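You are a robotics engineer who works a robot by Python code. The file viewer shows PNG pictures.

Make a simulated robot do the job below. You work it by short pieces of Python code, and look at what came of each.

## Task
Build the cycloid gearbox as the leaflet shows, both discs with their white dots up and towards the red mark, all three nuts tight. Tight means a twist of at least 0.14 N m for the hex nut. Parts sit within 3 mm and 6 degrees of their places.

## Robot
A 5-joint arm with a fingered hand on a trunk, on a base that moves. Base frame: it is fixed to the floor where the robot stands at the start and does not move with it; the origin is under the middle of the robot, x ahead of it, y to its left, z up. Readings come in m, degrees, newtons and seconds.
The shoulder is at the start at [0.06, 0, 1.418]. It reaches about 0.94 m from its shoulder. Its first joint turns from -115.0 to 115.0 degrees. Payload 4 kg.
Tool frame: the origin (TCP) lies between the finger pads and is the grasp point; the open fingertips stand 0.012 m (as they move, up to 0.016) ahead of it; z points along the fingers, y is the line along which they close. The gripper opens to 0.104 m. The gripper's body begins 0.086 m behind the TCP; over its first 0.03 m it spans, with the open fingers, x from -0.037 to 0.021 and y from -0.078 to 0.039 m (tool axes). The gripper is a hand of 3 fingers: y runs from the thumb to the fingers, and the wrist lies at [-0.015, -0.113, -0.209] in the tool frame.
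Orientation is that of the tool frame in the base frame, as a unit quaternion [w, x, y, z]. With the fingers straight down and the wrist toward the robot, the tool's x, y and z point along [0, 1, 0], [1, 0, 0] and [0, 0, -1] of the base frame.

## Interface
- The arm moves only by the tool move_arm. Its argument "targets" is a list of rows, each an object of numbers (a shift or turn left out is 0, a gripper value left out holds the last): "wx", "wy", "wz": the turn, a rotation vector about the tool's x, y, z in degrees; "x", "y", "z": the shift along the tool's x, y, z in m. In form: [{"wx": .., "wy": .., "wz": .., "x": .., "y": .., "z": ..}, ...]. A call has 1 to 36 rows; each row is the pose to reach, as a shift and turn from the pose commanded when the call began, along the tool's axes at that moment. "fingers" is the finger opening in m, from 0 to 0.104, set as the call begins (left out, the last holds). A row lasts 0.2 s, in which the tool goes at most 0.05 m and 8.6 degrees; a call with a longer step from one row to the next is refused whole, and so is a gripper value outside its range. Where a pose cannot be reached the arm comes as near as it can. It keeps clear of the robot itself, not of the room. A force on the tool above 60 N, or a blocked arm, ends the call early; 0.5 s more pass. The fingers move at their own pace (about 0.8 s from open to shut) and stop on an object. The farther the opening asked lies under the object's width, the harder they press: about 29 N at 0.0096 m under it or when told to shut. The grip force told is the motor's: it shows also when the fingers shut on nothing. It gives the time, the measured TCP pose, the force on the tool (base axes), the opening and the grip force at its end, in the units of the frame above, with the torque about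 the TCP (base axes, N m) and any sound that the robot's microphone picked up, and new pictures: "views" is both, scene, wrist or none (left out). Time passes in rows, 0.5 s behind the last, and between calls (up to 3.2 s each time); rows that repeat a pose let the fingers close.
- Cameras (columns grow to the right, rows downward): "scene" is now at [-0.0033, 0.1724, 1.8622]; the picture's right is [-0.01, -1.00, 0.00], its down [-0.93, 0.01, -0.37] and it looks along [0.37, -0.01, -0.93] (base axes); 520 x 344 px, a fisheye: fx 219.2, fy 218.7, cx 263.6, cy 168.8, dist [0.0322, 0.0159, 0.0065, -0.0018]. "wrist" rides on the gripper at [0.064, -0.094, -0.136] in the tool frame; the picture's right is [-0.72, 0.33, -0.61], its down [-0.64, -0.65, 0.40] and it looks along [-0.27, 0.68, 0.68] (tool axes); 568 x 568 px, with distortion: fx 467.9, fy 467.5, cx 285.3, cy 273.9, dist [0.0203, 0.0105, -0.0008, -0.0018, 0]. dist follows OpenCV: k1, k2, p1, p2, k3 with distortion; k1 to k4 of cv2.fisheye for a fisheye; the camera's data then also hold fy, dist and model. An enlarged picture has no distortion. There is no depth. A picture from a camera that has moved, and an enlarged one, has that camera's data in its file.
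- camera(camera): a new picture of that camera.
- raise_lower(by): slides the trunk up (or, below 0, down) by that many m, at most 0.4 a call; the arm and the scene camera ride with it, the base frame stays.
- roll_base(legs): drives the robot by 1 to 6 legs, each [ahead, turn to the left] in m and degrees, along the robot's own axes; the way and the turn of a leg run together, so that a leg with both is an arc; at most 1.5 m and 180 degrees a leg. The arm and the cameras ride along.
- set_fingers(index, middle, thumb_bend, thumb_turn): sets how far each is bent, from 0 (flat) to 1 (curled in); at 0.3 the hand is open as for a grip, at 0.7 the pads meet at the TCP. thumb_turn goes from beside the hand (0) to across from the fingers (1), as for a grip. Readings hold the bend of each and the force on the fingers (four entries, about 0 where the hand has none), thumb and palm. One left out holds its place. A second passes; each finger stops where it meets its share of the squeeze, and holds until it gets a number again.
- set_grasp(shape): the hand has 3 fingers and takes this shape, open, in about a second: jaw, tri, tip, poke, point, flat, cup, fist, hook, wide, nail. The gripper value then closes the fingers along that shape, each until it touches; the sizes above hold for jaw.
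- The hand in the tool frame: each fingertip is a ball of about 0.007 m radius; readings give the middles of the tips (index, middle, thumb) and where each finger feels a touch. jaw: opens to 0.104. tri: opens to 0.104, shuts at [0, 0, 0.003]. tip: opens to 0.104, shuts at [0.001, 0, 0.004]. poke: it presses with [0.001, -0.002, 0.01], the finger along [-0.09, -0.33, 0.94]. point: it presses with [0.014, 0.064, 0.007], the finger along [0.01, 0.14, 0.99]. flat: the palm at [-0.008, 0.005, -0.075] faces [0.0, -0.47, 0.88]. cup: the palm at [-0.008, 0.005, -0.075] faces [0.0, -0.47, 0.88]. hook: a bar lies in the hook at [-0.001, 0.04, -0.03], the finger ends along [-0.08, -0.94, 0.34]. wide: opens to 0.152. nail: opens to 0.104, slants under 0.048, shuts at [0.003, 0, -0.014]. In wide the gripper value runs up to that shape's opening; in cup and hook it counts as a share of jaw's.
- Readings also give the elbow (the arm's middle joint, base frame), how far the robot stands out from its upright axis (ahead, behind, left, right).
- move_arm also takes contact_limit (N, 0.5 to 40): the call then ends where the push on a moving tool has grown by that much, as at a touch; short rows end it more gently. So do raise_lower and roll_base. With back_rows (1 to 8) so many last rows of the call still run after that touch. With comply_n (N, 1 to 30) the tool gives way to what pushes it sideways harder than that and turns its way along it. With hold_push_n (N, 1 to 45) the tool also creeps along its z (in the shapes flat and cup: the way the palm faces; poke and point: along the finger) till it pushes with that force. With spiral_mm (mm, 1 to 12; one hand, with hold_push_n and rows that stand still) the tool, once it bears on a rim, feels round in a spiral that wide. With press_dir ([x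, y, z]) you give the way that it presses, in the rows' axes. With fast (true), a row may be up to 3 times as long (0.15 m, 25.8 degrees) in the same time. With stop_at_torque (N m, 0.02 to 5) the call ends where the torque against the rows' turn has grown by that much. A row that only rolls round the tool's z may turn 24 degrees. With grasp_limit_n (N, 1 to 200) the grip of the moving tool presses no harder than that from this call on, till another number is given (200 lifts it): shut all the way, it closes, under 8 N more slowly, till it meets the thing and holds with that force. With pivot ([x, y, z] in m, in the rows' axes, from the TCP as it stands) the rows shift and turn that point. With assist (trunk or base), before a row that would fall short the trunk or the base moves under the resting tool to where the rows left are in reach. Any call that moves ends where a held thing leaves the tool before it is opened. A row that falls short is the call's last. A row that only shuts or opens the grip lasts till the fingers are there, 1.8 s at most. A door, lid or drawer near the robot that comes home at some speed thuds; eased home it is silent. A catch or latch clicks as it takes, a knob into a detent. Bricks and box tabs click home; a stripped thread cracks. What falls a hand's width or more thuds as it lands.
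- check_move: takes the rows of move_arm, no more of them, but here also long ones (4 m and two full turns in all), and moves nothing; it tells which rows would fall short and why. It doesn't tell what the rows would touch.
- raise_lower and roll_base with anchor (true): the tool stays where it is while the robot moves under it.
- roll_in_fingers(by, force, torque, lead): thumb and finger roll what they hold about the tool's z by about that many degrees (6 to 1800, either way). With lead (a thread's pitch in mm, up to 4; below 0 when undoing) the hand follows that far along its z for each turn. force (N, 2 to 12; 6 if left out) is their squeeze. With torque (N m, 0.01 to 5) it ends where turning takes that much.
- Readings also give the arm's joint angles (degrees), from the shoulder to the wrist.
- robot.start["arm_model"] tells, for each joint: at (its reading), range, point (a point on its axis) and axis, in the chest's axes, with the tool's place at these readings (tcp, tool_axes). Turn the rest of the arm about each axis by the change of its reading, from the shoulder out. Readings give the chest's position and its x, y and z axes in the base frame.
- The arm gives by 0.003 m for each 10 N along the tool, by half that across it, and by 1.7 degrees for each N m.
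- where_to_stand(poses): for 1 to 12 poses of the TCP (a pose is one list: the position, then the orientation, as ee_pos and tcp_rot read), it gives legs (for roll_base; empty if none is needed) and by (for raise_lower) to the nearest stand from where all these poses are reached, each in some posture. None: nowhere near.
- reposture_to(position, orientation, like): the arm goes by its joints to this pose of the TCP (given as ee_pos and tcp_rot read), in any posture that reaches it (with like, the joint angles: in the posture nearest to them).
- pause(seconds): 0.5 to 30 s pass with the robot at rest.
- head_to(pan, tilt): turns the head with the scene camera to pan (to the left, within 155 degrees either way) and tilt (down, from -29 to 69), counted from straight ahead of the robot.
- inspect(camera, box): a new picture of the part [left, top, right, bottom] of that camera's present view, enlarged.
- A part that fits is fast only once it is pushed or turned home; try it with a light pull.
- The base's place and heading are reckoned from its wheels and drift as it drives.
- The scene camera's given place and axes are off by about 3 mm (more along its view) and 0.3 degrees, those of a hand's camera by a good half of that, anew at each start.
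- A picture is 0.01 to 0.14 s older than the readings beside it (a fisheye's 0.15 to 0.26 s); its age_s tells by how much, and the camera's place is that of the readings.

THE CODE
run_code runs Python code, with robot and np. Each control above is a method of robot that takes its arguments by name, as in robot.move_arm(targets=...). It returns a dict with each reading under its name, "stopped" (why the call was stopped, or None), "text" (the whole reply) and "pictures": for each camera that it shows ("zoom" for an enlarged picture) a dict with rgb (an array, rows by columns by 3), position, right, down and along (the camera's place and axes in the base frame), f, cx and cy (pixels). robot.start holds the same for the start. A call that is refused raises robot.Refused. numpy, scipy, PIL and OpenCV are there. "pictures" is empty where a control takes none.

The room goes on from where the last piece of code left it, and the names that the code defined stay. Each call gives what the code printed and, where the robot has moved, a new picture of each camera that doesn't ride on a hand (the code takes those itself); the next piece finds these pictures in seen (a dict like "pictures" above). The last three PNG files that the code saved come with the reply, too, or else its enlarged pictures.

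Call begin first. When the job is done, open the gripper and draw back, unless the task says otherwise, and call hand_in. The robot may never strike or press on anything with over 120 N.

Request:
begin()

```text
The code runs in /workdir/runs/start0.
clock: 0.0
ee_pos: [0.2795, 0.1824, 0.9554]
tcp_rot: [0.092, 0.452, 0.858, 0.227]
wrist_force: [0.6, 0.6, 0.7]
torque: [0.03, 0.0, -0.01]
opening: 0.1035
grasp_force: 0.1
shape: jaw
bend: [0.3, 0.3, 0.3, 0.97]
finger forces: [0.1, 0.0, 0.0, 0.0, 0.1, 0.0]
fingertips: [[0.0057, 0.0573, 0.0027], [-0.0106, 0.0594, 0.0044], [-0.0003, -0.0595, 0.0024]]
joint angles: [-36.3, 96.5, 0.0, 133.4, 0.0, -115.2, 2.9]
elbow: [0.3265, 0.1973, 1.3426]
trunk travel left (down, up): [-0.931, 0.059]
robot x, y, heading: [0.0031, 0.0053, 0.0]
stands out: [0.412, 0.286, 0.326, 0.326]
chest position: [-0.0001, 0.0016, 1.4188]
chest axes: [[1.0, 0.0, 0.0], [0.0, 1.0, -0.0002], [0.0, 0.0002, 1.0]]
head pan, tilt: [-0.8, 68.2]
at 0 s; pictures: scene
```

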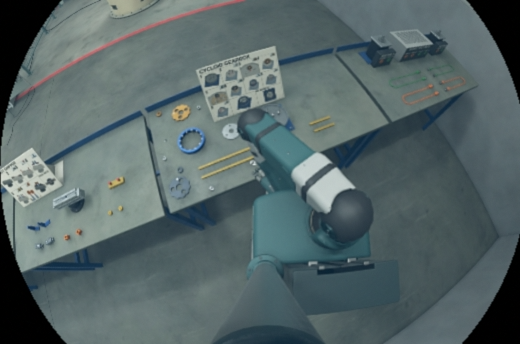

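```python
print(robot.start.keys())
for k,v in robot.start.items():
    if k not in('pictures',): print(k, v)
r=robot.inspect(camera='scene', box=[190,40,290,125])
print(r['text'])
r2=robot.inspect(camera='scene', box=[140,90,260,210])
r3=robot.inspect(camera='scene', box=[230,80,350,170])
```

```text
dict_keys(['stopped', 'text', 'clock', 'ee_pos', 'tcp_rot', 'wrist_force', 'torque', 'opening', 'grasp_force', 'shape', 'bend', 'finger forces', 'fingertips', 'joint angles', 'elbow', 'trunk travel left (down, up)', 'robot x, y, heading', 'stands out', 'chest position', 'chest axes', 'head pan, tilt', 'pictures', 'arm_model'])
stopped None
text clock: 0.0
ee_pos: [0.2795, 0.1824, 0.9554]
tcp_rot: [0.092, 0.452, 0.858, 0.227]
wrist_force: [0.6, 0.6, 0.7]
torque: [0.03, 0.0, -0.01]
opening: 0.1035
grasp_force: 0.1
shape: jaw
bend: [0.3, 0.3, 0.3, 0.97]
finger forces: [0.1, 0.0, 0.0, 0.0, 0.1, 0.0]
fingertips: [[0.0057, 0.0573, 0.0027], [-0.0106, 0.0594, 0.0044], [-0.0003, -0.0595, 0.0024]]
joint angles: [-36.3, 96.5, 0.0, 133.4, 0.0, -115.2, 2.9]
elbow: [0.3265, 0.1973, 1.3426]
trunk travel left (down, up): [-0.931, 0.059]
robot x, y, heading: [0.0031, 0.0053, 0.0]
stands out: [0.412, 0.286, 0.326, 0.326]
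chest position: [-0.0001, 0.0016, 1.4188]
chest axes: [[1.0, 0.0, 0.0], [0.0, 1.0, -0.0002], [0.0, 0.0002, 1.0]]
head pan, tilt: [-0.8, 68.2]
clock 0.0
ee_pos [0.2795, 0.1824, 0.9554]
tcp_rot [0.092, 0.452, 0.858, 0.227]
wrist_force [0.6, 0.6, 0.7]
torque [0.03, 0.0, -0.01]
opening 0.1035
grasp_force 0.1
shape jaw
bend [0.3, 0.3, 0.3, 0.97]
finger forces [0.1, 0.0, 0.0, 0.0, 0.1, 0.0]
fingertips [[0.0057, 0.0573, 0.0027], [-0.0106, 0.0594, 0.0044], [-0.0003, -0.0595, 0.0024]]
joint angles [-36.3, 96.5, 0.0, 133.4, 0.0, -115.2, 2.9]
elbow [0.3265, 0.1973, 1.3426]
trunk travel left (down, up) [-0.931, 0.059]
robot x, y, heading [0.0031, 0.0053, 0.0]
stands out [0.412, 0.286, 0.326, 0.326]
chest position [-0.0001, 0.0016, 1.4188]
chest axes [[1.0, 0.0, 0.0], [0.0, 1.0, -0.0002], [0.0, 0.0002, 1.0]]
head pan, tilt [-0.8, 68.2]
arm_model {'at': [-36.35, 96.53, 0.0, 133.39, 0.0, -115.17, 2.92], 'range': [[-112.0, 112.0], [-18.0, 155.0], [0.0, 0.0], [2.0, 147.0], [0.0, 0.0], [-115.0, 115.0], [-172.0, 172.0]], 'point': [[0.06, -0.0002, -0.0999], [0.06, -0.0002, 0.0001], [0.1414, 0.0597, -0.0115], [0.3281, 0.1971, -0.0756], [0.2776, 0.1599, -0.1773], [0.1289, 0.0506, -0.3326], [0.1801, 0.0883, -0.3619]], 'axis': [[0.0, 0.0002, -1.0], [-0.5927, 0.8054, 0.0001], [0.0, 0.0, 0.0], [-0.5927, 0.8054, 0.0001], [0.0, 0.0, 0.0], [-0.5927, 0.8054, 0.0001], [0.7314, 0.5383, -0.4186]], 'slides': [False, False, False, False, False, False, False], 'tcp': [0.2795, 0.1823, -0.4624], 'tool_axes': [[-0.5747, 0.817, 0.0464], [0.7333, 0.489, 0.4724], [0.3632, 0.3055, -0.8802]]}
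4.53 times; it has an f, cx and cy of its own
at 0 s; pictures: 002_zoom.png, 003_zoom.png, 004_zoom.png
```

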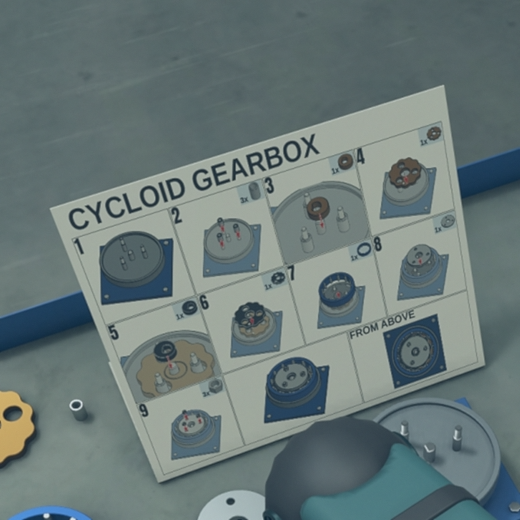

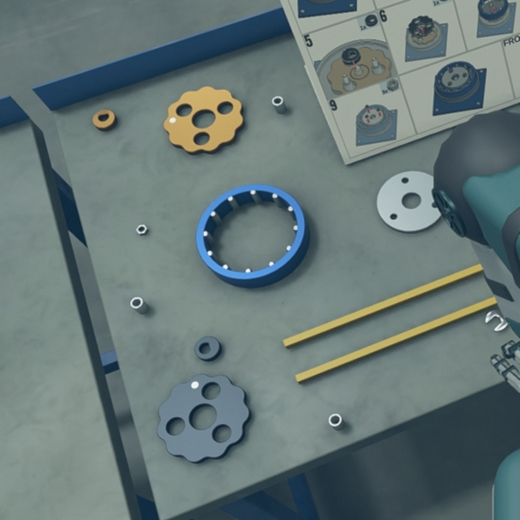

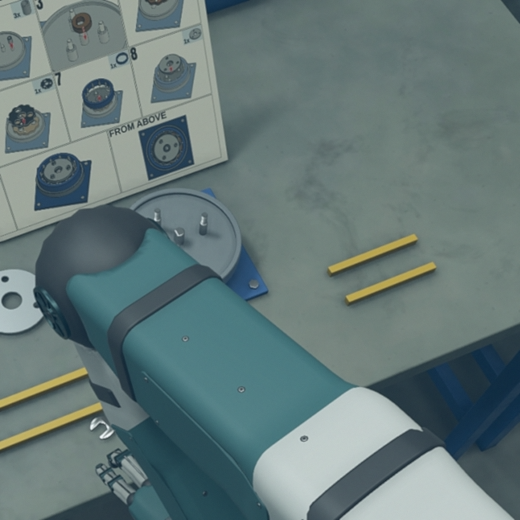

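```python
r=robot.inspect(camera='scene', box=[200,55,245,100])
r2=robot.inspect(camera='scene', box=[237,50,282,95])
r3=robot.inspect(camera='scene', box=[205,80,250,125])
print(r['pictures']['zoom'].keys())
for k,v in r['pictures']['zoom'].items():
    if k!='rgb': print(k,v)
```

```text
dict_keys(['position', 'right', 'down', 'along', 'f', 'cx', 'cy', 'age_s', 'rgb'])
position [-0.0033  0.1724  1.8622]
right [-1.370e-02 -9.999e-01  2.000e-04]
down [-0.9282  0.0126 -0.3719]
along [ 0.3719 -0.0052 -0.9283]
f 1939.8
cx 659.8
cy 1139.5
age_s 0.229
at 0 s; pictures: 005_zoom.png, 006_zoom.png, 007_zoom.png
```

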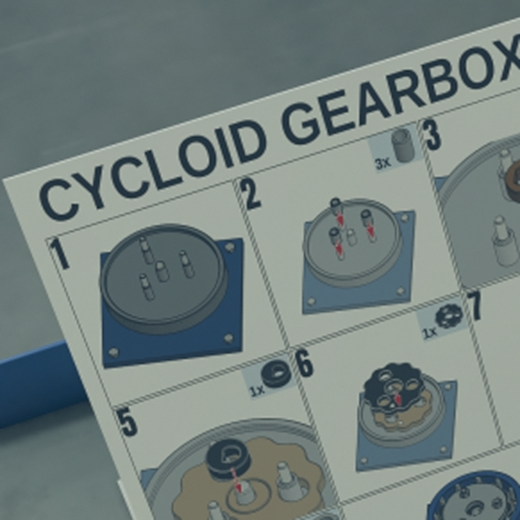

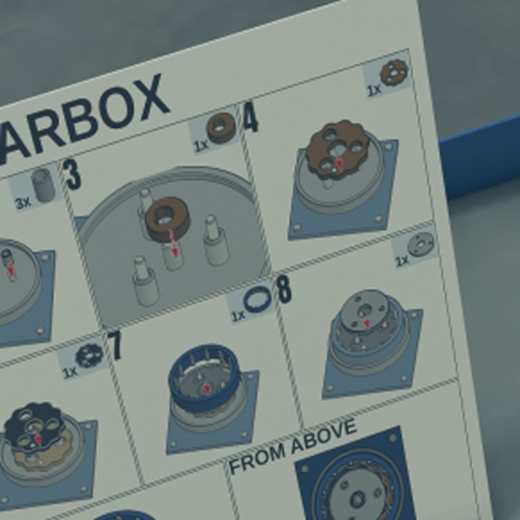

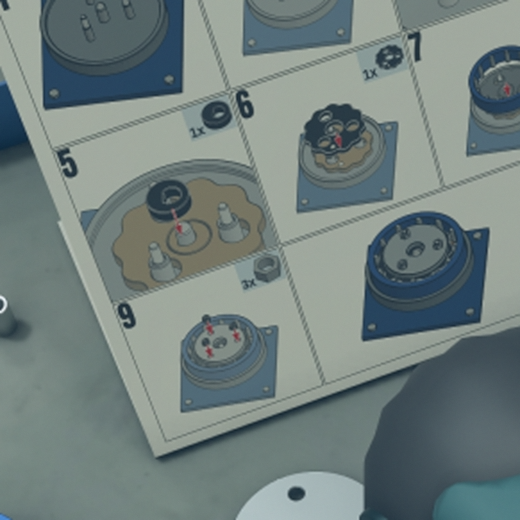

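```python
from PIL import Image
import os
r=robot.camera(camera='wrist')
for k,v in r['pictures']['wrist'].items():
    if k!='rgb': print(k,v)
Image.fromarray(r['pictures']['wrist']['rgb']).save('w.png')
print(os.listdir('.'))
r=robot.camera(camera='scene')
for k,v in r['pictures']['scene'].items():
    if k!='rgb': print(k,v)
```

```text
position [0.125  0.1473 1.0328]
right [ 0.4307 -0.6148  0.6607]
down [ 0.0366 -0.7196 -0.6934]
along [ 0.9017  0.3229 -0.2874]
f 467.9
cx 285.3
cy 273.9
fy 467.5
dist [ 0.0203  0.0105 -0.0008 -0.0018  0.    ]
model radial
age_s 0.042
['now.json', '.link', '.new', '.mark', 'w.png', '.shown', 'printed.txt', 'pics']
position [-0.0033  0.1724  1.8622]
right [-1.370e-02 -9.999e-01  2.000e-04]
down [-0.9282  0.0126 -0.3719]
along [ 0.3719 -0.0052 -0.9283]
f 219.2
cx 263.6
cy 168.8
fy 218.7
dist [ 0.0322  0.0159  0.0065 -0.0018]
model fisheye
age_s 0.229
at 0 s; pictures: w.png
```

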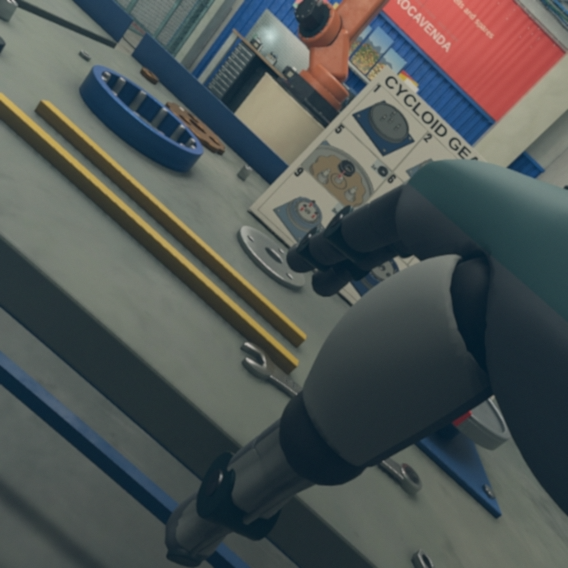

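```python
import cv2
from scipy.spatial.transform import Rotation as Rot
from PIL import Image, ImageDraw
np.set_printoptions(precision=4, suppress=True, linewidth=150)
def q2R(q): return Rot.from_quat([q[1],q[2],q[3],q[0]]).as_matrix()
def R2q(R):
    q=Rot.from_matrix(R).as_quat(); return [float(q[3]),float(q[0]),float(q[1]),float(q[2])]
def camR(p):
    M=np.array([p['right'],p['down'],p['along']],float).T
    U,_,Vt=np.linalg.svd(M); return U@Vt
def Kof(p): return np.array([[p['f'],0,p['cx']],[0,p.get('fy',p['f']),p['cy']],[0,0,1.]])
def ray(p,u,v):
    K=Kof(p); pt=np.array([[[u,v]]],float)
    m=p.get('model')
    if m=='fisheye': n=cv2.fisheye.undistortPoints(pt,K,np.array(p['dist'],float))[0,0]
    elif m=='radial': n=cv2.undistortPoints(pt,K,np.array(p['dist'],float))[0,0]
    else: n=np.array([(u-p['cx'])/p['f'],(v-p['cy'])/p.get('fy',p['f'])])
    d=camR(p)@np.array([n[0],n[1],1.]); return np.array(p['position'],float), d/np.linalg.norm(d)
def onz(p,u,v,z):
    o,d=ray(p,u,v); return o+d*(z-o[2])/d[2]
def proj(p,X):
    X=np.atleast_2d(np.array(X,float)); c=(X-np.array(p['position']))@camR(p)
    K=Kof(p); m=p.get('model')
    if m=='fisheye': uv=cv2.fisheye.projectPoints(c[None],np.zeros(3),np.zeros(3),K,np.array(p['dist'],float))[0][0]
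    elif m=='radial': uv=cv2.projectPoints(c,np.zeros(3),np.zeros(3),K,np.array(p['dist'],float))[0][:,0]
    else: uv=np.c_[c[:,0]/c[:,2]*K[0,0]+K[0,2], c[:,1]/c[:,2]*K[1,1]+K[1,2]]
    return uv
def tri(obs):
    A=np.zeros((3,3));b=np.zeros(3);rs=[]
    for p,u,v in obs:
        o,d=ray(p,u,v);P=np.eye(3)-np.outer(d,d);A+=P;b+=P@o;rs.append((o,P))
    X=np.linalg.solve(A,b); return X,[float(np.linalg.norm(P@(X-o))) for o,P in rs]
W0=robot.camera(camera='wrist')['pictures']['wrist']
Z=robot.inspect(camera='scene', box=[140,90,260,210])['pictures']['zoom']
print(tri([(W0,272,255),(Z,411,200)]))
print(tri([(W0,245,168),(Z,278,101)]))
print(tri([(W0,149,72),(Z,104,118)]))
print(tri([(W0,45,103),(Z,286,343)]))
```

```text
(array([0.6016, 0.3387, 0.885 ]), [0.006367381699543271, 0.006367381699543137])
(array([0.7603, 0.5365, 0.8959]), [0.008591098574974677, 0.008591098574974747])
(array([0.7364, 0.7836, 0.8903]), [0.00871450141594491, 0.008714501415945014])
(array([0.3858, 0.4856, 0.8917]), [0.005907407626657833, 0.005907407626657686])
at 0 s; pictures: 011_zoom.png
```

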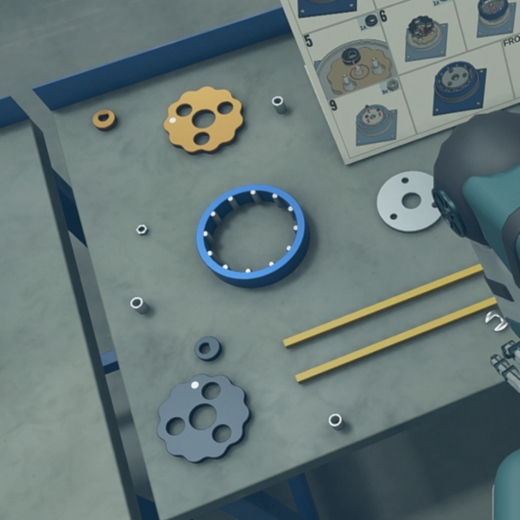

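```python
AM=robot.start['arm_model']
JI=[0,1,3,5,6]
q0=np.array(AM['at'])[JI]; JP=np.array(AM['point'])[JI]; JA=np.array(AM['axis'])[JI]; JA/=np.linalg.norm(JA,axis=1)[:,None]
JR=np.array(AM['range'])[JI]
T0p=np.array(AM['tcp']); T0R=np.array(AM['tool_axes']).T
U,_,Vt=np.linalg.svd(T0R); T0R=U@Vt
def fk(q,full=False):
    R=np.eye(3);t=np.zeros(3);pts=[]
    for i in range(5):
        pts.append(R@JP[i]+t)
        Ri=Rot.from_rotvec(JA[i]*np.radians(q[i]-q0[i])).as_matrix()
        ti=JP[i]-Ri@JP[i]
        t=R@ti+t;R=R@Ri
    if full: return R@T0p+t,R@T0R,pts
    return R@T0p+t,R@T0R
for q in ([0,0,0,0,0],[0,90,0,0,0],[0,90,90,0,0],[0,60,90,-97,0],[0,60,90,-97,90]):
    p,R,pts=fk(q,True); print(q,p,'\n',R.T,'\n',np.array(pts))
print(T0R.T@JA[4], T0R.T@(JP[4]-T0p), T0R.T@(JP[3]-T0p))
```

```text
[0, 0, 0, 0, 0] [0.0953 0.0147 0.9295] 
 [[-0.0001  1.      0.0002]
 [-0.7986 -0.0001  0.6019]
 [ 0.6019 -0.0001  0.7986]] 
 [[ 0.06   -0.0002 -0.0999]
 [ 0.06   -0.0002  0.0001]
 [ 0.0974 -0.0003  0.3394]
 [ 0.06   -0.0003  0.6941]
 [ 0.06   -0.0003  0.7641]]
[0, 90, 0, 0, 0] [ 0.9894  0.0149 -0.0352] 
 [[ 0.      1.      0.0002]
 [ 0.6019 -0.0002  0.7986]
 [ 0.7986  0.0001 -0.6019]] 
 [[ 0.06   -0.0002 -0.0999]
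 [ 0.06   -0.0002  0.0001]
 [ 0.3993 -0.0002 -0.0373]
 [ 0.754  -0.0002  0.0001]
 [ 0.824  -0.0002  0.0001]]
[0, 90, 90, 0, 0] [ 0.4015  0.0149 -0.6273] 
 [[ 0.0001  1.      0.0001]
 [ 0.7986  0.     -0.6019]
 [-0.6019  0.0001 -0.7986]] 
 [[ 0.06   -0.0002 -0.0999]
 [ 0.06   -0.0002  0.0001]
 [ 0.3993 -0.0002 -0.0373]
 [ 0.4367 -0.0001 -0.392 ]
 [ 0.4367 -0.0001 -0.462 ]]
[0, 60, 90, -97, 0] [ 0.7915  0.0149 -0.0376] 
 [[-0.      1.      0.0002]
 [ 0.0001 -0.0002  1.    ]
 [ 1.      0.     -0.0001]] 
 [[ 0.06   -0.0002 -0.0999]
 [ 0.06   -0.0002  0.0001]
 [ 0.3726 -0.0002  0.1374]
 [ 0.5823 -0.0001 -0.1511]
 [ 0.6382 -0.0001 -0.109 ]]
[0, 60, 90, -97, 90] [0.7612 0.0351 0.0026] 
 [[-0.6017 -0.0002  0.7987]
 [ 0.4807 -0.7986  0.362 ]
 [ 0.6378  0.6018  0.4807]] 
 [[ 0.06   -0.0002 -0.0999]
 [ 0.06   -0.0002  0.0001]
 [ 0.3726 -0.0002  0.1374]
 [ 0.5823 -0.0001 -0.1511]
 [ 0.6382 -0.0001 -0.109 ]]
[0.     0.6019 0.7986] [-0.015  -0.0714 -0.1533] [-0.015  -0.1135 -0.2092]
at 0 s; pictures: none, as the robot has not moved
```

```python
from scipy.optimize import least_squares
S=dict(robot.start)
def upd(r):
    global S
    for k,v in r.items():
        if k not in ('pictures',): S[k]=v
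    return r
def chest():
    C=np.array(S['chest axes'],float).T; U,_,Vt=np.linalg.svd(C); return np.array(S['chest position'],float),U@Vt
def cur(): return np.array(S['ee_pos'],float),q2R(S['tcp_rot'])
def curq(): return np.array(S['joint angles'],float)[JI]
def fkw(q):
    c,C=chest();p,R=fk(q);return c+C@p,C@R
def ik(p,pitch=143.0,roll=0.0,qi=None):
    qi=curq() if qi is None else qi
    def f(x):
        q=[x[0],x[1],x[2],pitch-x[1]-x[2],roll]; return fkw(q)[0]-p
    s=least_squares(f,[qi[0],qi[1],max(qi[2],30)],xtol=1e-12,ftol=1e-12,gtol=1e-14)
    x=s.x; q=np.array([x[0],x[1],x[2],pitch-x[1]-x[2],roll])
    ok=np.linalg.norm(s.fun)<1e-4 and np.all(q>=JR[:,0]) and np.all(q<=JR[:,1])
    return q,ok
def rows_from(poses,p0=None,R0=None):
    if p0 is None: p0,R0=cur()
    rows=[]
    for p,R in poses:
        d=R0.T@(p-p0); w=np.degrees(Rot.from_matrix(R0.T@R).as_rotvec())
        rows.append(dict(x=float(d[0]),y=float(d[1]),z=float(d[2]),wx=float(w[0]),wy=float(w[1]),wz=float(w[2])))
    return rows
def brief(r=None):
    r=S if r is None else r
    print('t',r['clock'],'stop',r.get('stopped'),'p',r['ee_pos'],'F',r['wrist_force'],'T',r['torque'],'open',r['opening'],'gf',r['grasp_force'],'q',np.array(r['joint angles'])[JI],'base',r['robot x, y, heading'],'cz',r['chest position'][2])
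q=curq();print(fkw(q)[0],cur()[0])
q1,ok=ik(np.array([0.30,0.18,1.10]),143,0);print(q1,ok)
def path_q(qa,qb,step=0.04,ang=7):
    n=1
    while True:
        ps=[fkw(qa+(qb-qa)*i/n) for i in range(n+1)]
        if all(np.linalg.norm(ps[i+1][0]-ps[i][0])<=step and np.degrees(Rot.from_matrix(ps[i][1].T@ps[i+1][1]).magnitude())<=ang for i in range(n)): return ps[1:]
        n+=1
q1,ok=ik(np.array([0.36,0.22,1.08]),143,0);print(q1,ok)
ps=path_q(curq(),q1)
print([p for p,R in ps])
r=robot.check_move(targets=rows_from(ps));print(r['text'])
```

```text
[0.2798 0.1837 0.9566] [0.2795 0.1824 0.9554]
[-33.7623  38.3928 156.445  -51.8378   0.    ] False
[-33.7485  42.0468 143.5786 -42.6254   0.    ] True
[array([0.3116, 0.2031, 0.9667]), array([0.3362, 0.2166, 0.9856]), array([0.3527, 0.2239, 1.0119]), array([0.3608, 0.225 , 1.0439]), array([0.36, 0.22, 1.08])]
every row is in reach
fingertips at the last pose, as now bent (base frame): [[0.405, 0.257, 1.077], [0.415, 0.244, 1.076], [0.311, 0.187, 1.078]]
at 0 s; pictures: scene
```

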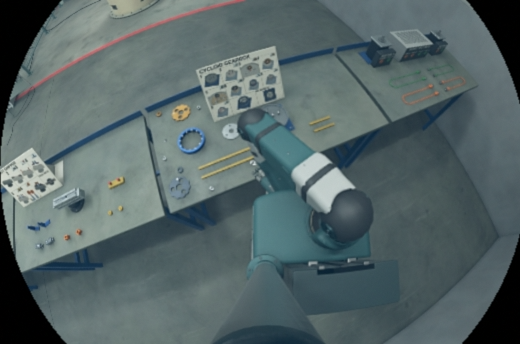

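```python
r=upd(robot.move_arm(targets=rows_from(ps)));brief()
print(r['text'])
q2=curq().copy();q2[0]=50
ps=path_q(curq(),q2)
print(len(ps),ps[-1][0])
r=upd(robot.move_arm(targets=rows_from(ps)));brief()
print(fkw(curq())[0])
```

```text
t 1.5 stop None p [0.3612, 0.2193, 1.08] F [0.2, -0.8, 0.6] T [-0.01, 0.01, -0.02] open 0.1039 gf 0.3 q [-33.8  41.9 143.5 -42.6  -0.2] base [0.0031, 0.0053, 0.0] cz 1.4187
clock: 1.5
ee_pos: [0.3612, 0.2193, 1.08]
tcp_rot: [0.002, 0.47, 0.883, 0.002]
wrist_force: [0.2, -0.8, 0.6]
torque: [-0.01, 0.01, -0.02]
opening: 0.1039
grasp_force: 0.3
shape: jaw
bend: [0.3, 0.3, 0.3, 0.97]
finger forces: [0.0, 0.0, 0.0, 0.0, 0.1, 0.1]
fingertips: [[0.0057, 0.0573, 0.0027], [-0.0106, 0.0594, 0.0044], [-0.0003, -0.0595, 0.0024]]
joint angles: [-33.8, 41.9, 0.0, 143.5, 0.0, -42.6, -0.2]
elbow: [0.2727, 0.1434, 1.6444]
joints allow a turn about the tool's z of: [0.0, 0.0]
trunk travel left (down, up): [-0.931, 0.059]
robot x, y, heading: [0.0031, 0.0053, 0.0]
stands out: [0.435, 0.286, 0.326, 0.326]
chest position: [-0.0004, 0.0014, 1.4187]
chest axes: [[1.0, 0.0, 0.0002], [0.0, 1.0, 0.0], [-0.0002, 0.0, 1.0]]
head pan, tilt: [-0.8, 68.2]
14 [ 0.3105 -0.2745  1.0809]
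t 4.9 stop None p [0.3081, -0.2717, 1.0827] F [-0.3, 0.8, 0.3] T [0.01, 0.0, -0.01] open 0.1039 gf 0.1 q [ 49.9  41.4 144.3 -42.9  -0.2] base [0.0031, 0.0053, 0.0] cz 1.4179
[ 0.31   -0.2712  1.0823]
at 5 s; pictures: scene
```

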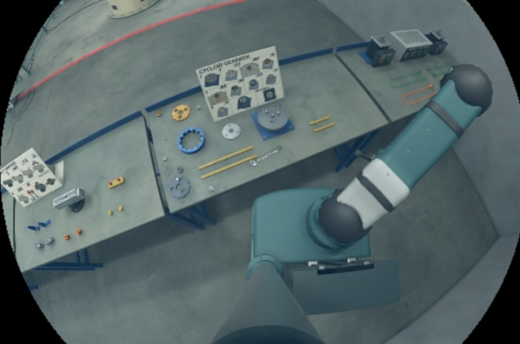

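```python
def zoom(cam,box): return robot.inspect(camera=cam,box=[int(round(b)) for b in box])['pictures']['zoom']
def ortho(p,c,half,z,n=800,ang=0):
    # top view: up = +x (rotated by ang), left = +y
    g=(np.arange(n)-(n-1)/2)*(2*half/n)
    U_,V_=np.meshgrid(g,g)
    ca,sa=np.cos(np.radians(ang)),np.sin(np.radians(ang))
    ax,ay=-V_,-U_
    X=np.stack([c[0]+ca*ax-sa*ay,c[1]+sa*ax+ca*ay,np.full_like(U_,z)],-1).reshape(-1,3)
    uv=proj(p,X).reshape(n,n,2).astype(np.float32)
    return cv2.remap(p['rgb'],uv[...,0],uv[...,1],cv2.INTER_CUBIC)
def save(a,name): Image.fromarray(np.asarray(a).astype(np.uint8)).save(name)
Za=zoom('scene',[245,98,301,146]); Zb=zoom('scene',[235,135,300,185]); Zc=zoom('scene',[140,70,345,225])
save(Za['rgb'],'a.png');save(Zb['rgb'],'b.png');save(ortho(Zc,[0.55,0.25],0.65,0.88,1000),'c.png')
```

```text
at 5 s; pictures: a.png, b.png, c.png
```

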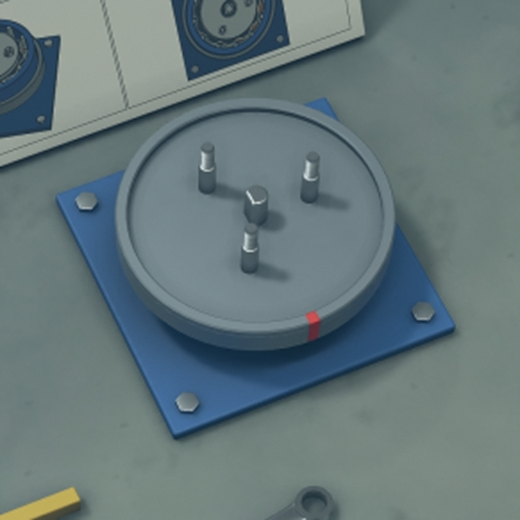

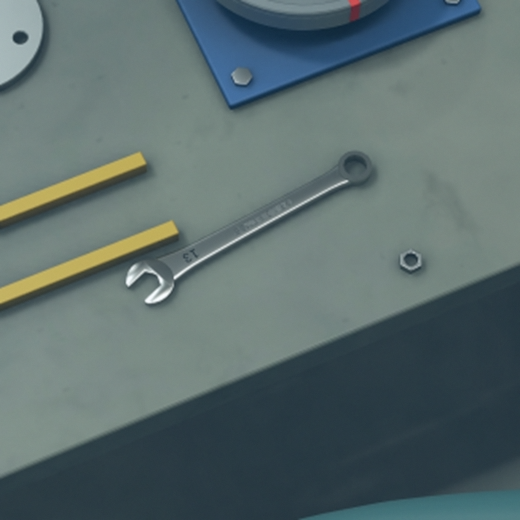

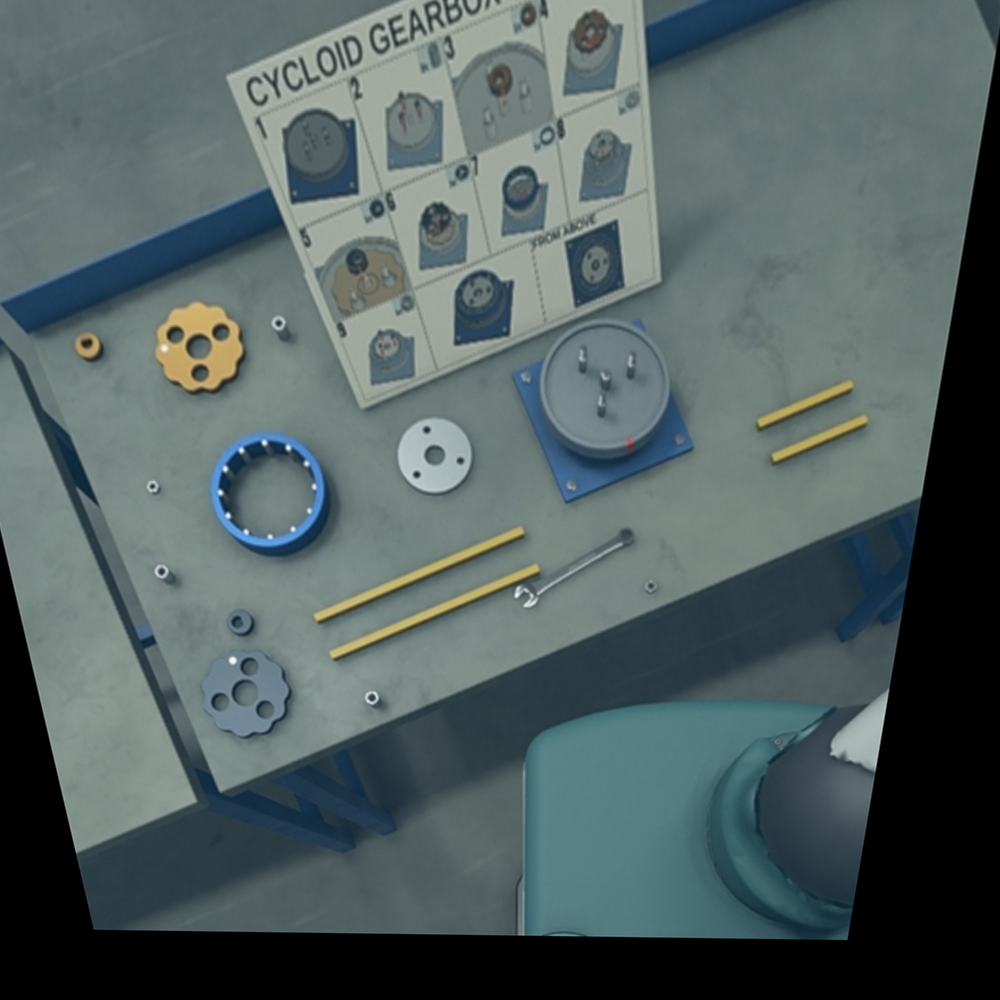

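```python
Za=zoom('scene',[275,45,395,165]); Zb=zoom('scene',[145,95,211,161]); Zc=zoom('scene',[155,150,225,220])
save(Za['rgb'],'a.png');save(Zb['rgb'],'b.png');save(Zc['rgb'],'c.png')
```

```text
at 5 s; pictures: a.png, b.png, c.png
```

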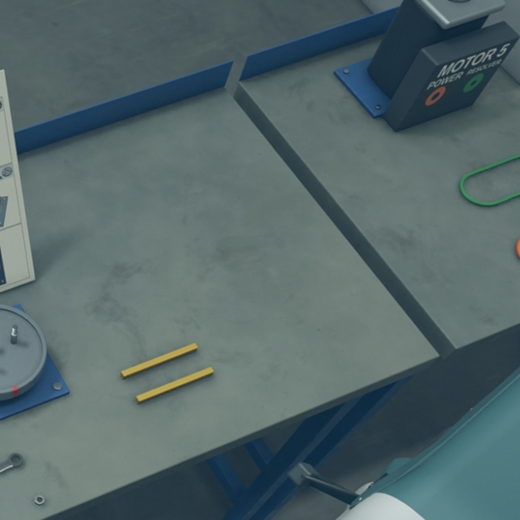

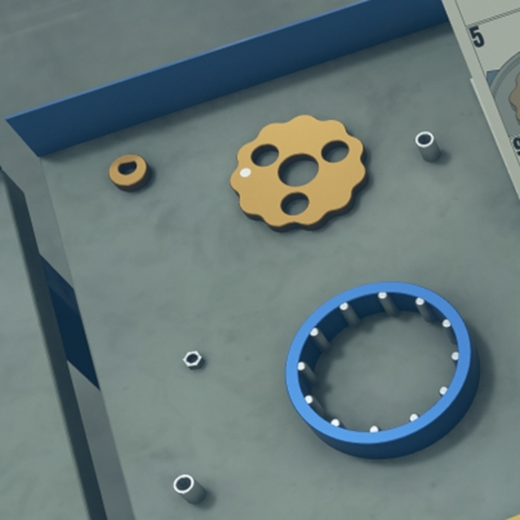

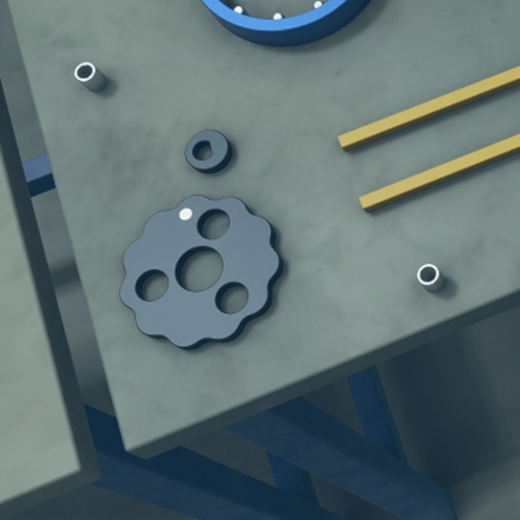

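```python
def goq(qb,step=0.04,ang=7,**kw):
    ps=path_q(curq(),np.array(qb,float),step,ang)
    r=None
    while ps:
        r=upd(robot.move_arm(targets=rows_from(ps[:36]),**kw)); ps=ps[36:]
        if r['stopped']: print('STOP',r['stopped']);break
    return r
def wpic(): return robot.camera(camera='wrist')['pictures']['wrist']
r=goq([90,45,110,-10,0]);brief()
qb=[90,55,70,95,0]
print(fkw(qb))
r=goq(qb);brief()
W=wpic();save(W['rgb'],'a.png')
```

```text
t 7.5 stop None p [0.0756, -0.5577, 1.1137] F [-0.5, 0.8, 0.6] T [-0.02, -0.01, 0.02] open 0.1039 gf 0.0 q [ 90.   45.  109.8  -9.8   0.2] base [0.0031, 0.0053, 0.0] cz 1.4182
(array([ 0.0744, -0.4334,  1.2518]), array([[ 1.    , -0.    ,  0.    ],
       [-0.    , -0.2246,  0.9744],
       [-0.    , -0.9744, -0.2246]]))
t 10.1 stop None p [0.0737, -0.431, 1.2526] F [-1.1, 0.3, -0.2] T [-0.04, 0.01, -0.04] open 0.1039 gf 0.2 q [90.2 54.3 71.  94.4  0.2] base [0.0031, 0.0053, 0.0] cz 1.4182
at 10 s; pictures: scene, a.png
```

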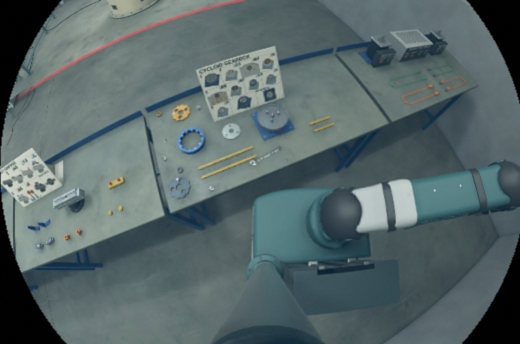

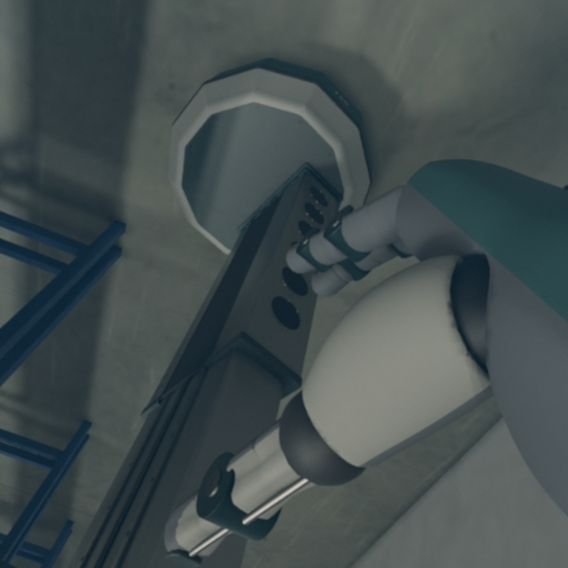

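```python
Sc=seen['scene']
for z in (1.2,1.3):
    print(z,[onz(Sc,u,v,z)[:2] for u,v in [(256,198),(252,255),(300,188),(330,188),(370,258),(400,262),(398,312),(290,315)]])
print('base',[onz(W,u,v,0.25)[:2] for u,v in [(170,130),(260,65),(340,110),(368,190),(175,195),(225,255)]])
print('feet',[onz(W,u,v,0.0)[:2] for u,v in [(122,228),(88,425),(70,522)]])
Zc=zoom('scene',[140,70,400,260]); save(Zc['rgb'],'b.png')
r=robot.where_to_stand(poses=[[0.746,0.784,0.885]+R2q(Rot.from_euler('z',30,degrees=True).as_matrix()@np.array([[0,1,0],[1,0,0],[0,0,-1.]]).T)]);print(r['text'])
```

```text
1.2 [array([0.1644, 0.1932]), array([-0.0103,  0.2059]), array([0.1946, 0.0535]), array([ 0.1919, -0.0458]), array([-0.043 , -0.1596]), array([-0.0711, -0.2706]), array([-0.2349, -0.2519]), array([-0.1936,  0.0984])]
1.3 [array([0.1391, 0.1899]), array([-0.0093,  0.2008]), array([0.1647, 0.0713]), array([ 0.1625, -0.013 ]), array([-0.037 , -0.1096]), array([-0.0609, -0.2038]), array([-0.2  , -0.188]), array([-0.1649,  0.1095])]
base [array([0.2617, 0.0527]), array([ 0.1949, -0.2259]), array([-0.0041, -0.2867]), array([-0.1962, -0.2017]), array([0.1493, 0.1915]), array([-0.0669,  0.2357])]
feet [array([0.2141, 0.6103]), array([-0.2698,  1.7534]), array([-0.6855,  2.7428])]
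legs: None
by: None
at 10 s; pictures: scene, b.png
```

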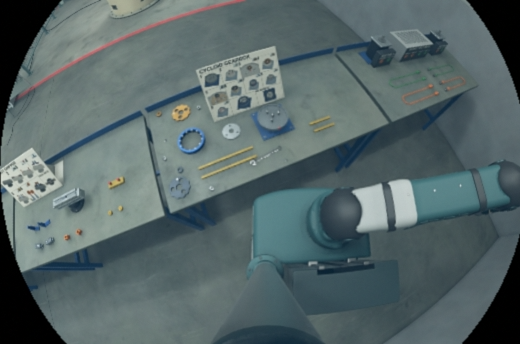

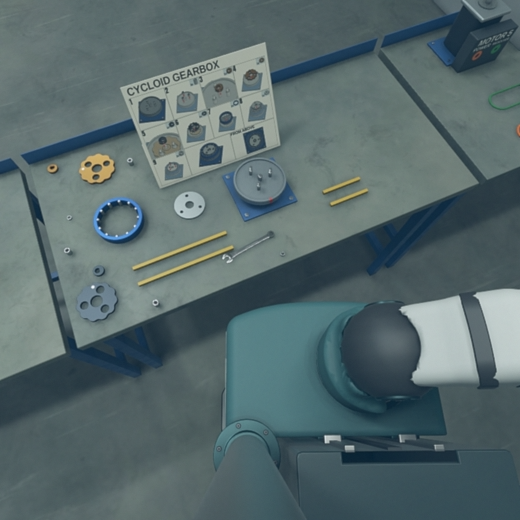

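```python
r=goq([90,35,110,20,0]);brief()
qb,ok=ik(np.array([0.60,0.08,1.16]),175,0,[0,40,100]);print(qb,ok)
r=goq([qb[0],35,110,20,0]);brief()
r=goq(qb);brief()
W=wpic();save(W['rgb'],'a.png')
print(proj(W,[[0.666,0.115,0.9]]))
```

```text
t 12.1 stop None p [0.076, -0.4862, 1.1693] F [0.3, 0.8, 0.3] T [-0.02, 0.0, 0.04] open 0.1039 gf 0.1 q [ 90.   35.4 109.4  20.7   0. ] base [0.0031, 0.0053, 0.0] cz 1.4175
[-6.732  48.2173 85.5274 41.2553  0.    ] True
t 16.7 stop None p [0.5402, 0.0732, 1.1631] F [0.0, 0.0, 0.3] T [-0.01, -0.02, 0.01] open 0.1039 gf 0.0 q [ -6.9  35.7 109.9  19.8  -0.1] base [0.0031, 0.0053, 0.0] cz 1.4175
t 17.7 stop None p [0.5979, 0.0778, 1.1576] F [-0.7, 0.0, 0.8] T [0.01, 0.02, 0.02] open 0.1039 gf 0.0 q [-6.7 48.1 86.4 40.3  0.2] base [0.0031, 0.0053, 0.0] cz 1.4189
[[204.2373 231.7322]]
at 18 s; pictures: scene, a.png
```

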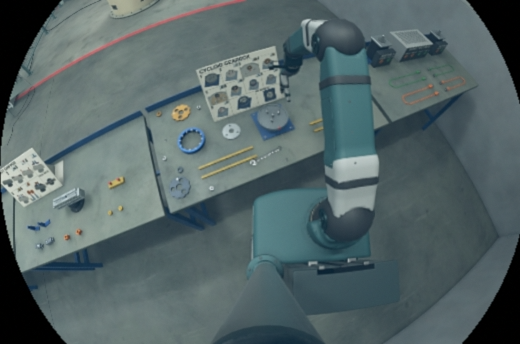

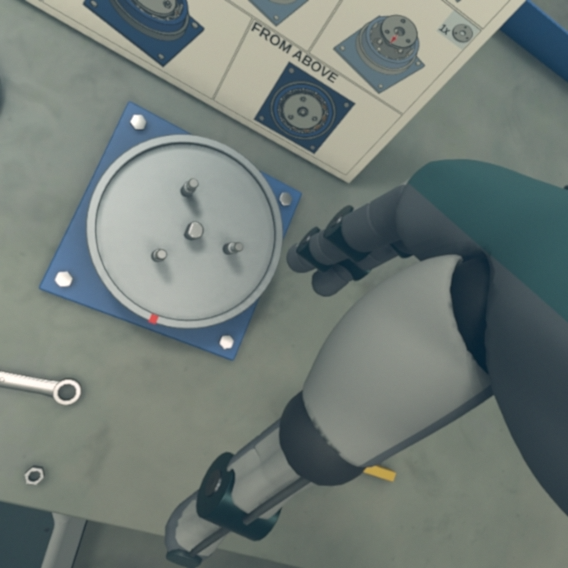

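```python
OBS={}
OBS['b1']=zoom('wrist',[75,120,295,340]); save(OBS['b1']['rgb'],'a.png')
z=zoom('wrist',[245,50,365,170]); save(z['rgb'],'b.png')
OBS['b1z']=zoom('wrist',[145,170,250,275]); save(OBS['b1z']['rgb'],'c.png')
```

```text
at 18 s; pictures: a.png, b.png, c.png
```

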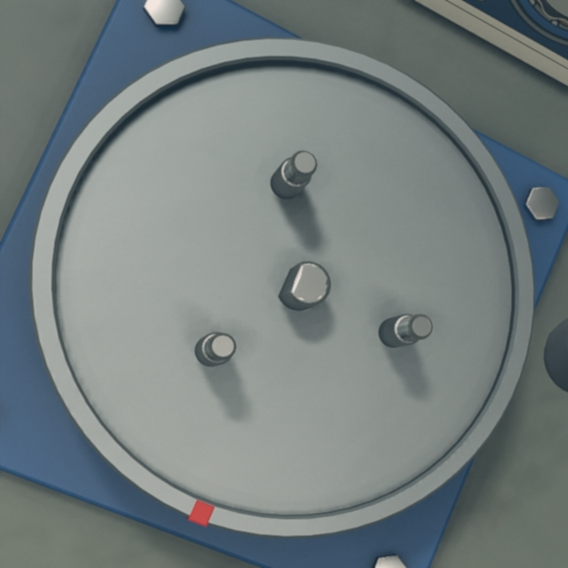

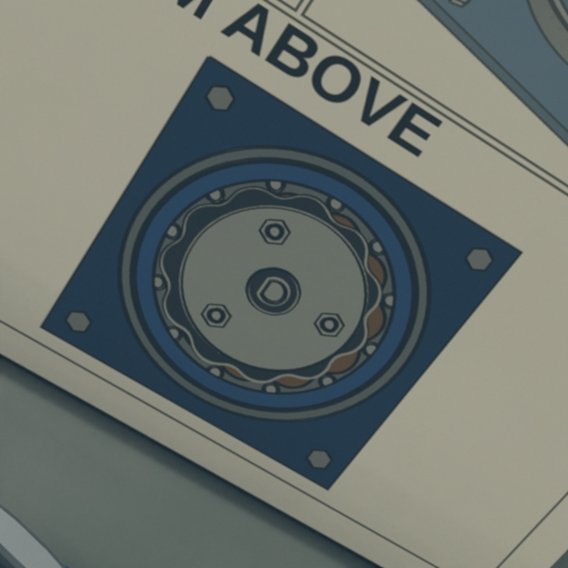

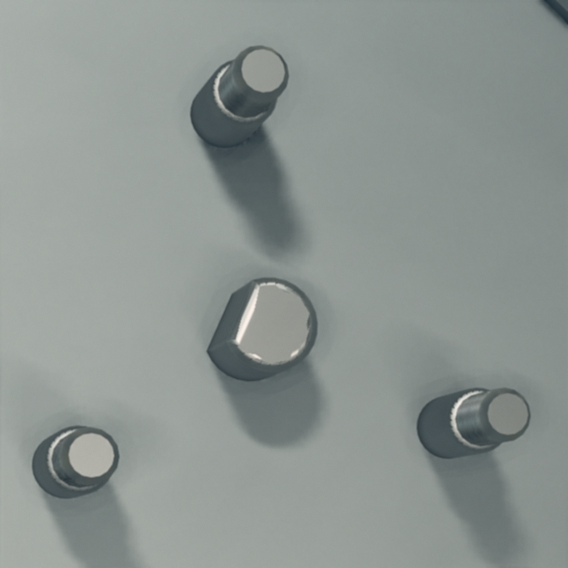

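```python
qb,ok=ik(np.array([0.62,0.16,1.20]),140,0);print(qb,ok)
r=goq(qb);brief()
W=wpic();save(W['rgb'],'a.png')
```

```text
[-14.4231  35.2444 110.3138  -5.5581   0.    ] True
t 19.4 stop None p [0.6211, 0.1611, 1.2043] F [0.1, 0.4, 0.1] T [0.01, 0.01, -0.02] open 0.1039 gf 0.0 q [-14.7  34.8 110.1  -5.1   0.1] base [0.0031, 0.0053, 0.0] cz 1.4185
at 19 s; pictures: scene, a.png
```

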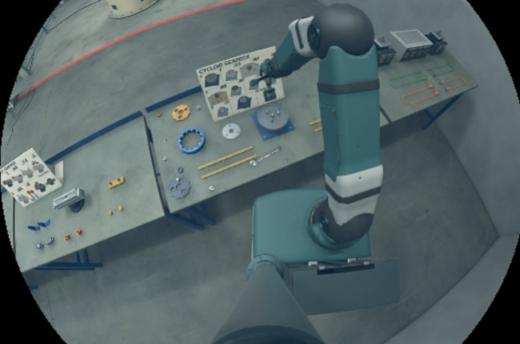

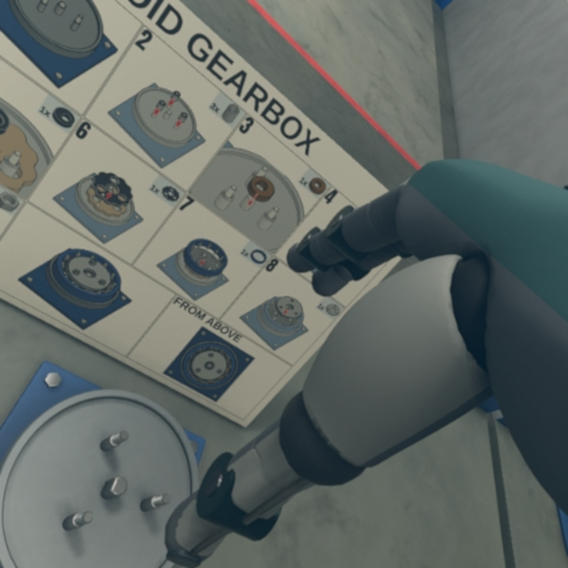

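```python
def rot_img(a,ang):
    return np.array(Image.fromarray(a).rotate(ang,resample=Image.BICUBIC,expand=False))
OBS['b2z']=zoom('wrist',[50,415,180,545])
ims=[rot_img(zoom('wrist',b)['rgb'],38) for b in ([105,70,215,180],[190,135,310,255],[45,150,150,255],[150,215,245,310],[230,270,325,365],[15,225,135,345])]
save(np.hstack(ims[:2]),'a.png');save(np.hstack(ims[2:4]),'b.png');save(np.hstack(ims[4:]),'c.png')
```

```text
at 19 s; pictures: a.png, b.png, c.png
```

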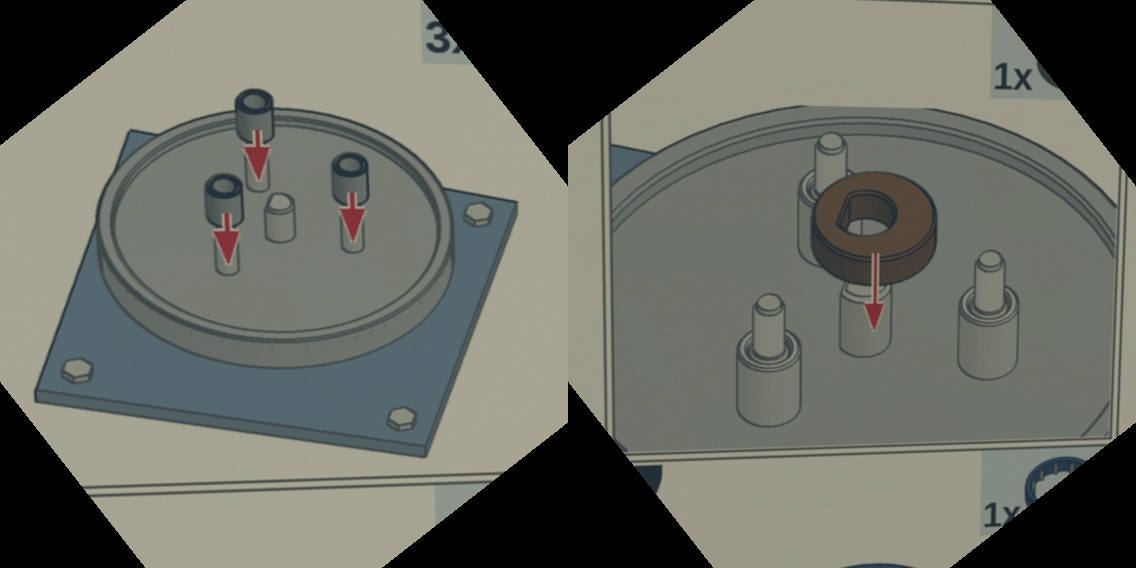

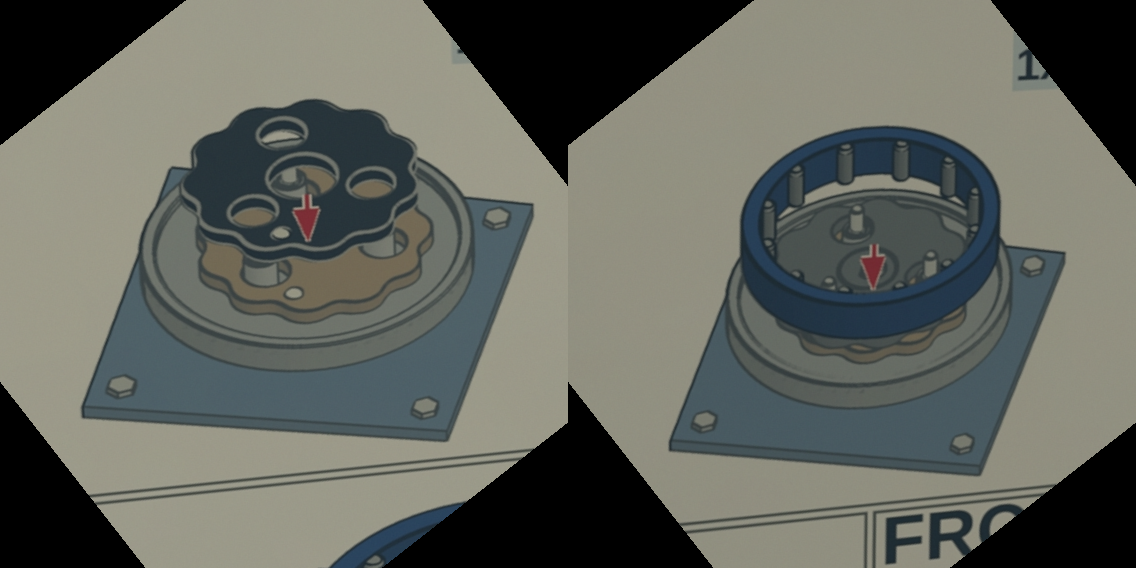

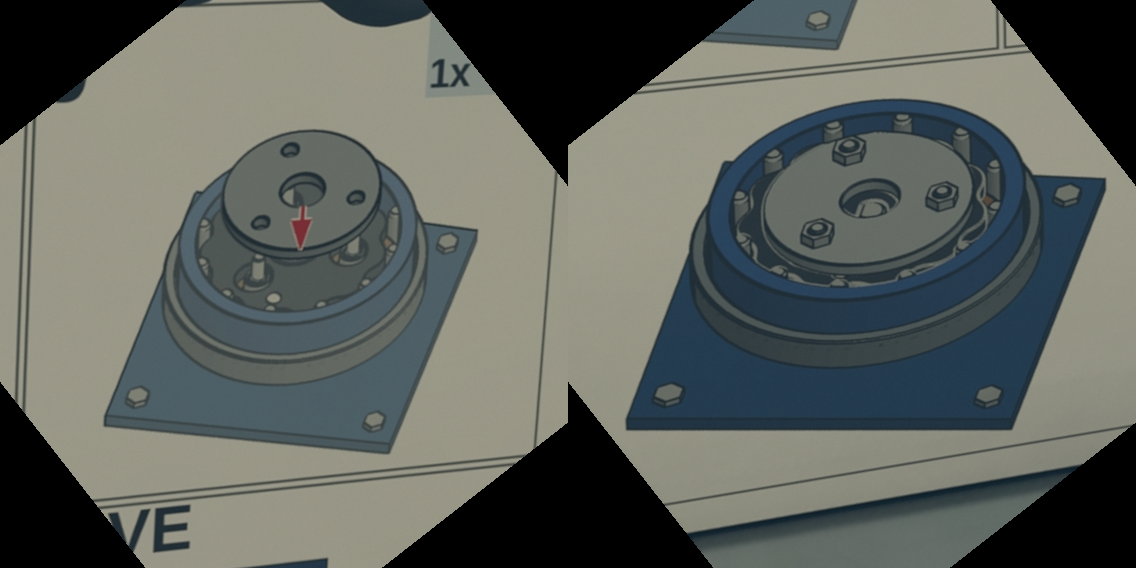

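```python
qb,ok=ik(np.array([0.58,0.33,1.20]),150,0);print(qb,ok)
r=goq(qb);brief()
W=wpic();save(W['rgb'],'a.png');OBS['w3']=W
qb,ok=ik(np.array([0.50,0.50,1.16]),165,0);print(qb,ok)
r=goq(qb);brief()
W=wpic();save(W['rgb'],'b.png');OBS['w4']=W
```

```text
[-31.0551  41.5303  93.8957  14.574    0.    ] True
t 20.9 stop None p [0.5807, 0.3308, 1.1992] F [-0.8, 0.4, -0.2] T [0.0, 0.04, -0.01] open 0.1039 gf 0.1 q [-31.1  41.8  93.4  15.1   0.1] base [0.0031, 0.0053, 0.0] cz 1.4181
[-47.3472  61.2621  60.04    43.6979   0.    ] True
t 22.3 stop None p [0.5015, 0.5003, 1.1575] F [0.9, 0.0, 0.7] T [0.0, 0.01, -0.02] open 0.1039 gf 0.0 q [-47.2  62.   58.8  44.4   0.2] base [0.0031, 0.0053, 0.0] cz 1.4181
at 22 s; pictures: scene, a.png, b.png
```

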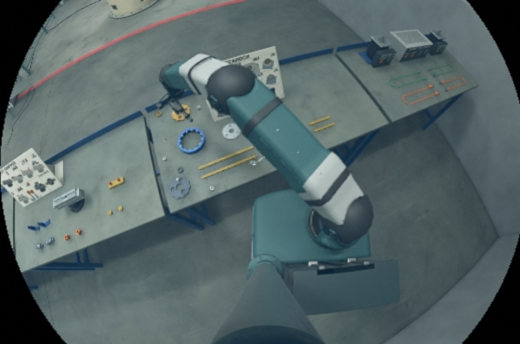

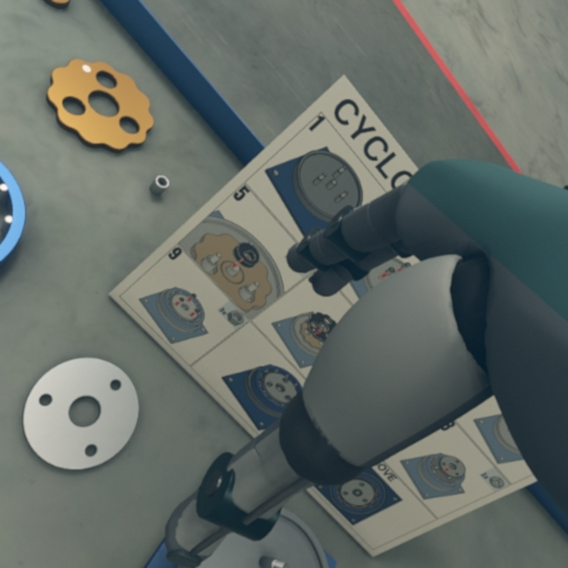

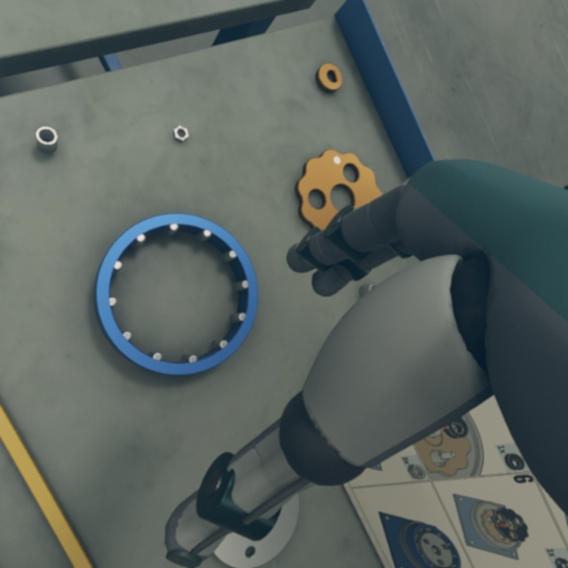

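```python
OBS['ring4']=zoom('wrist',[85,200,275,390]); save(OBS['ring4']['rgb'],'a.png')
OBS['slB4']=zoom('wrist',[0,92,95,187]);OBS['nutA4']=zoom('wrist',[133,86,228,181]);OBS['camO4']=zoom('wrist',[282,30,377,125]);OBS['discO4']=zoom('wrist',[285,140,390,245])
save(np.hstack([OBS['slB4']['rgb'],OBS['nutA4']['rgb']]),'b.png');save(np.hstack([OBS['camO4']['rgb'],OBS['discO4']['rgb']]),'c.png')
```

```text
at 22 s; pictures: a.png, b.png, c.png
```

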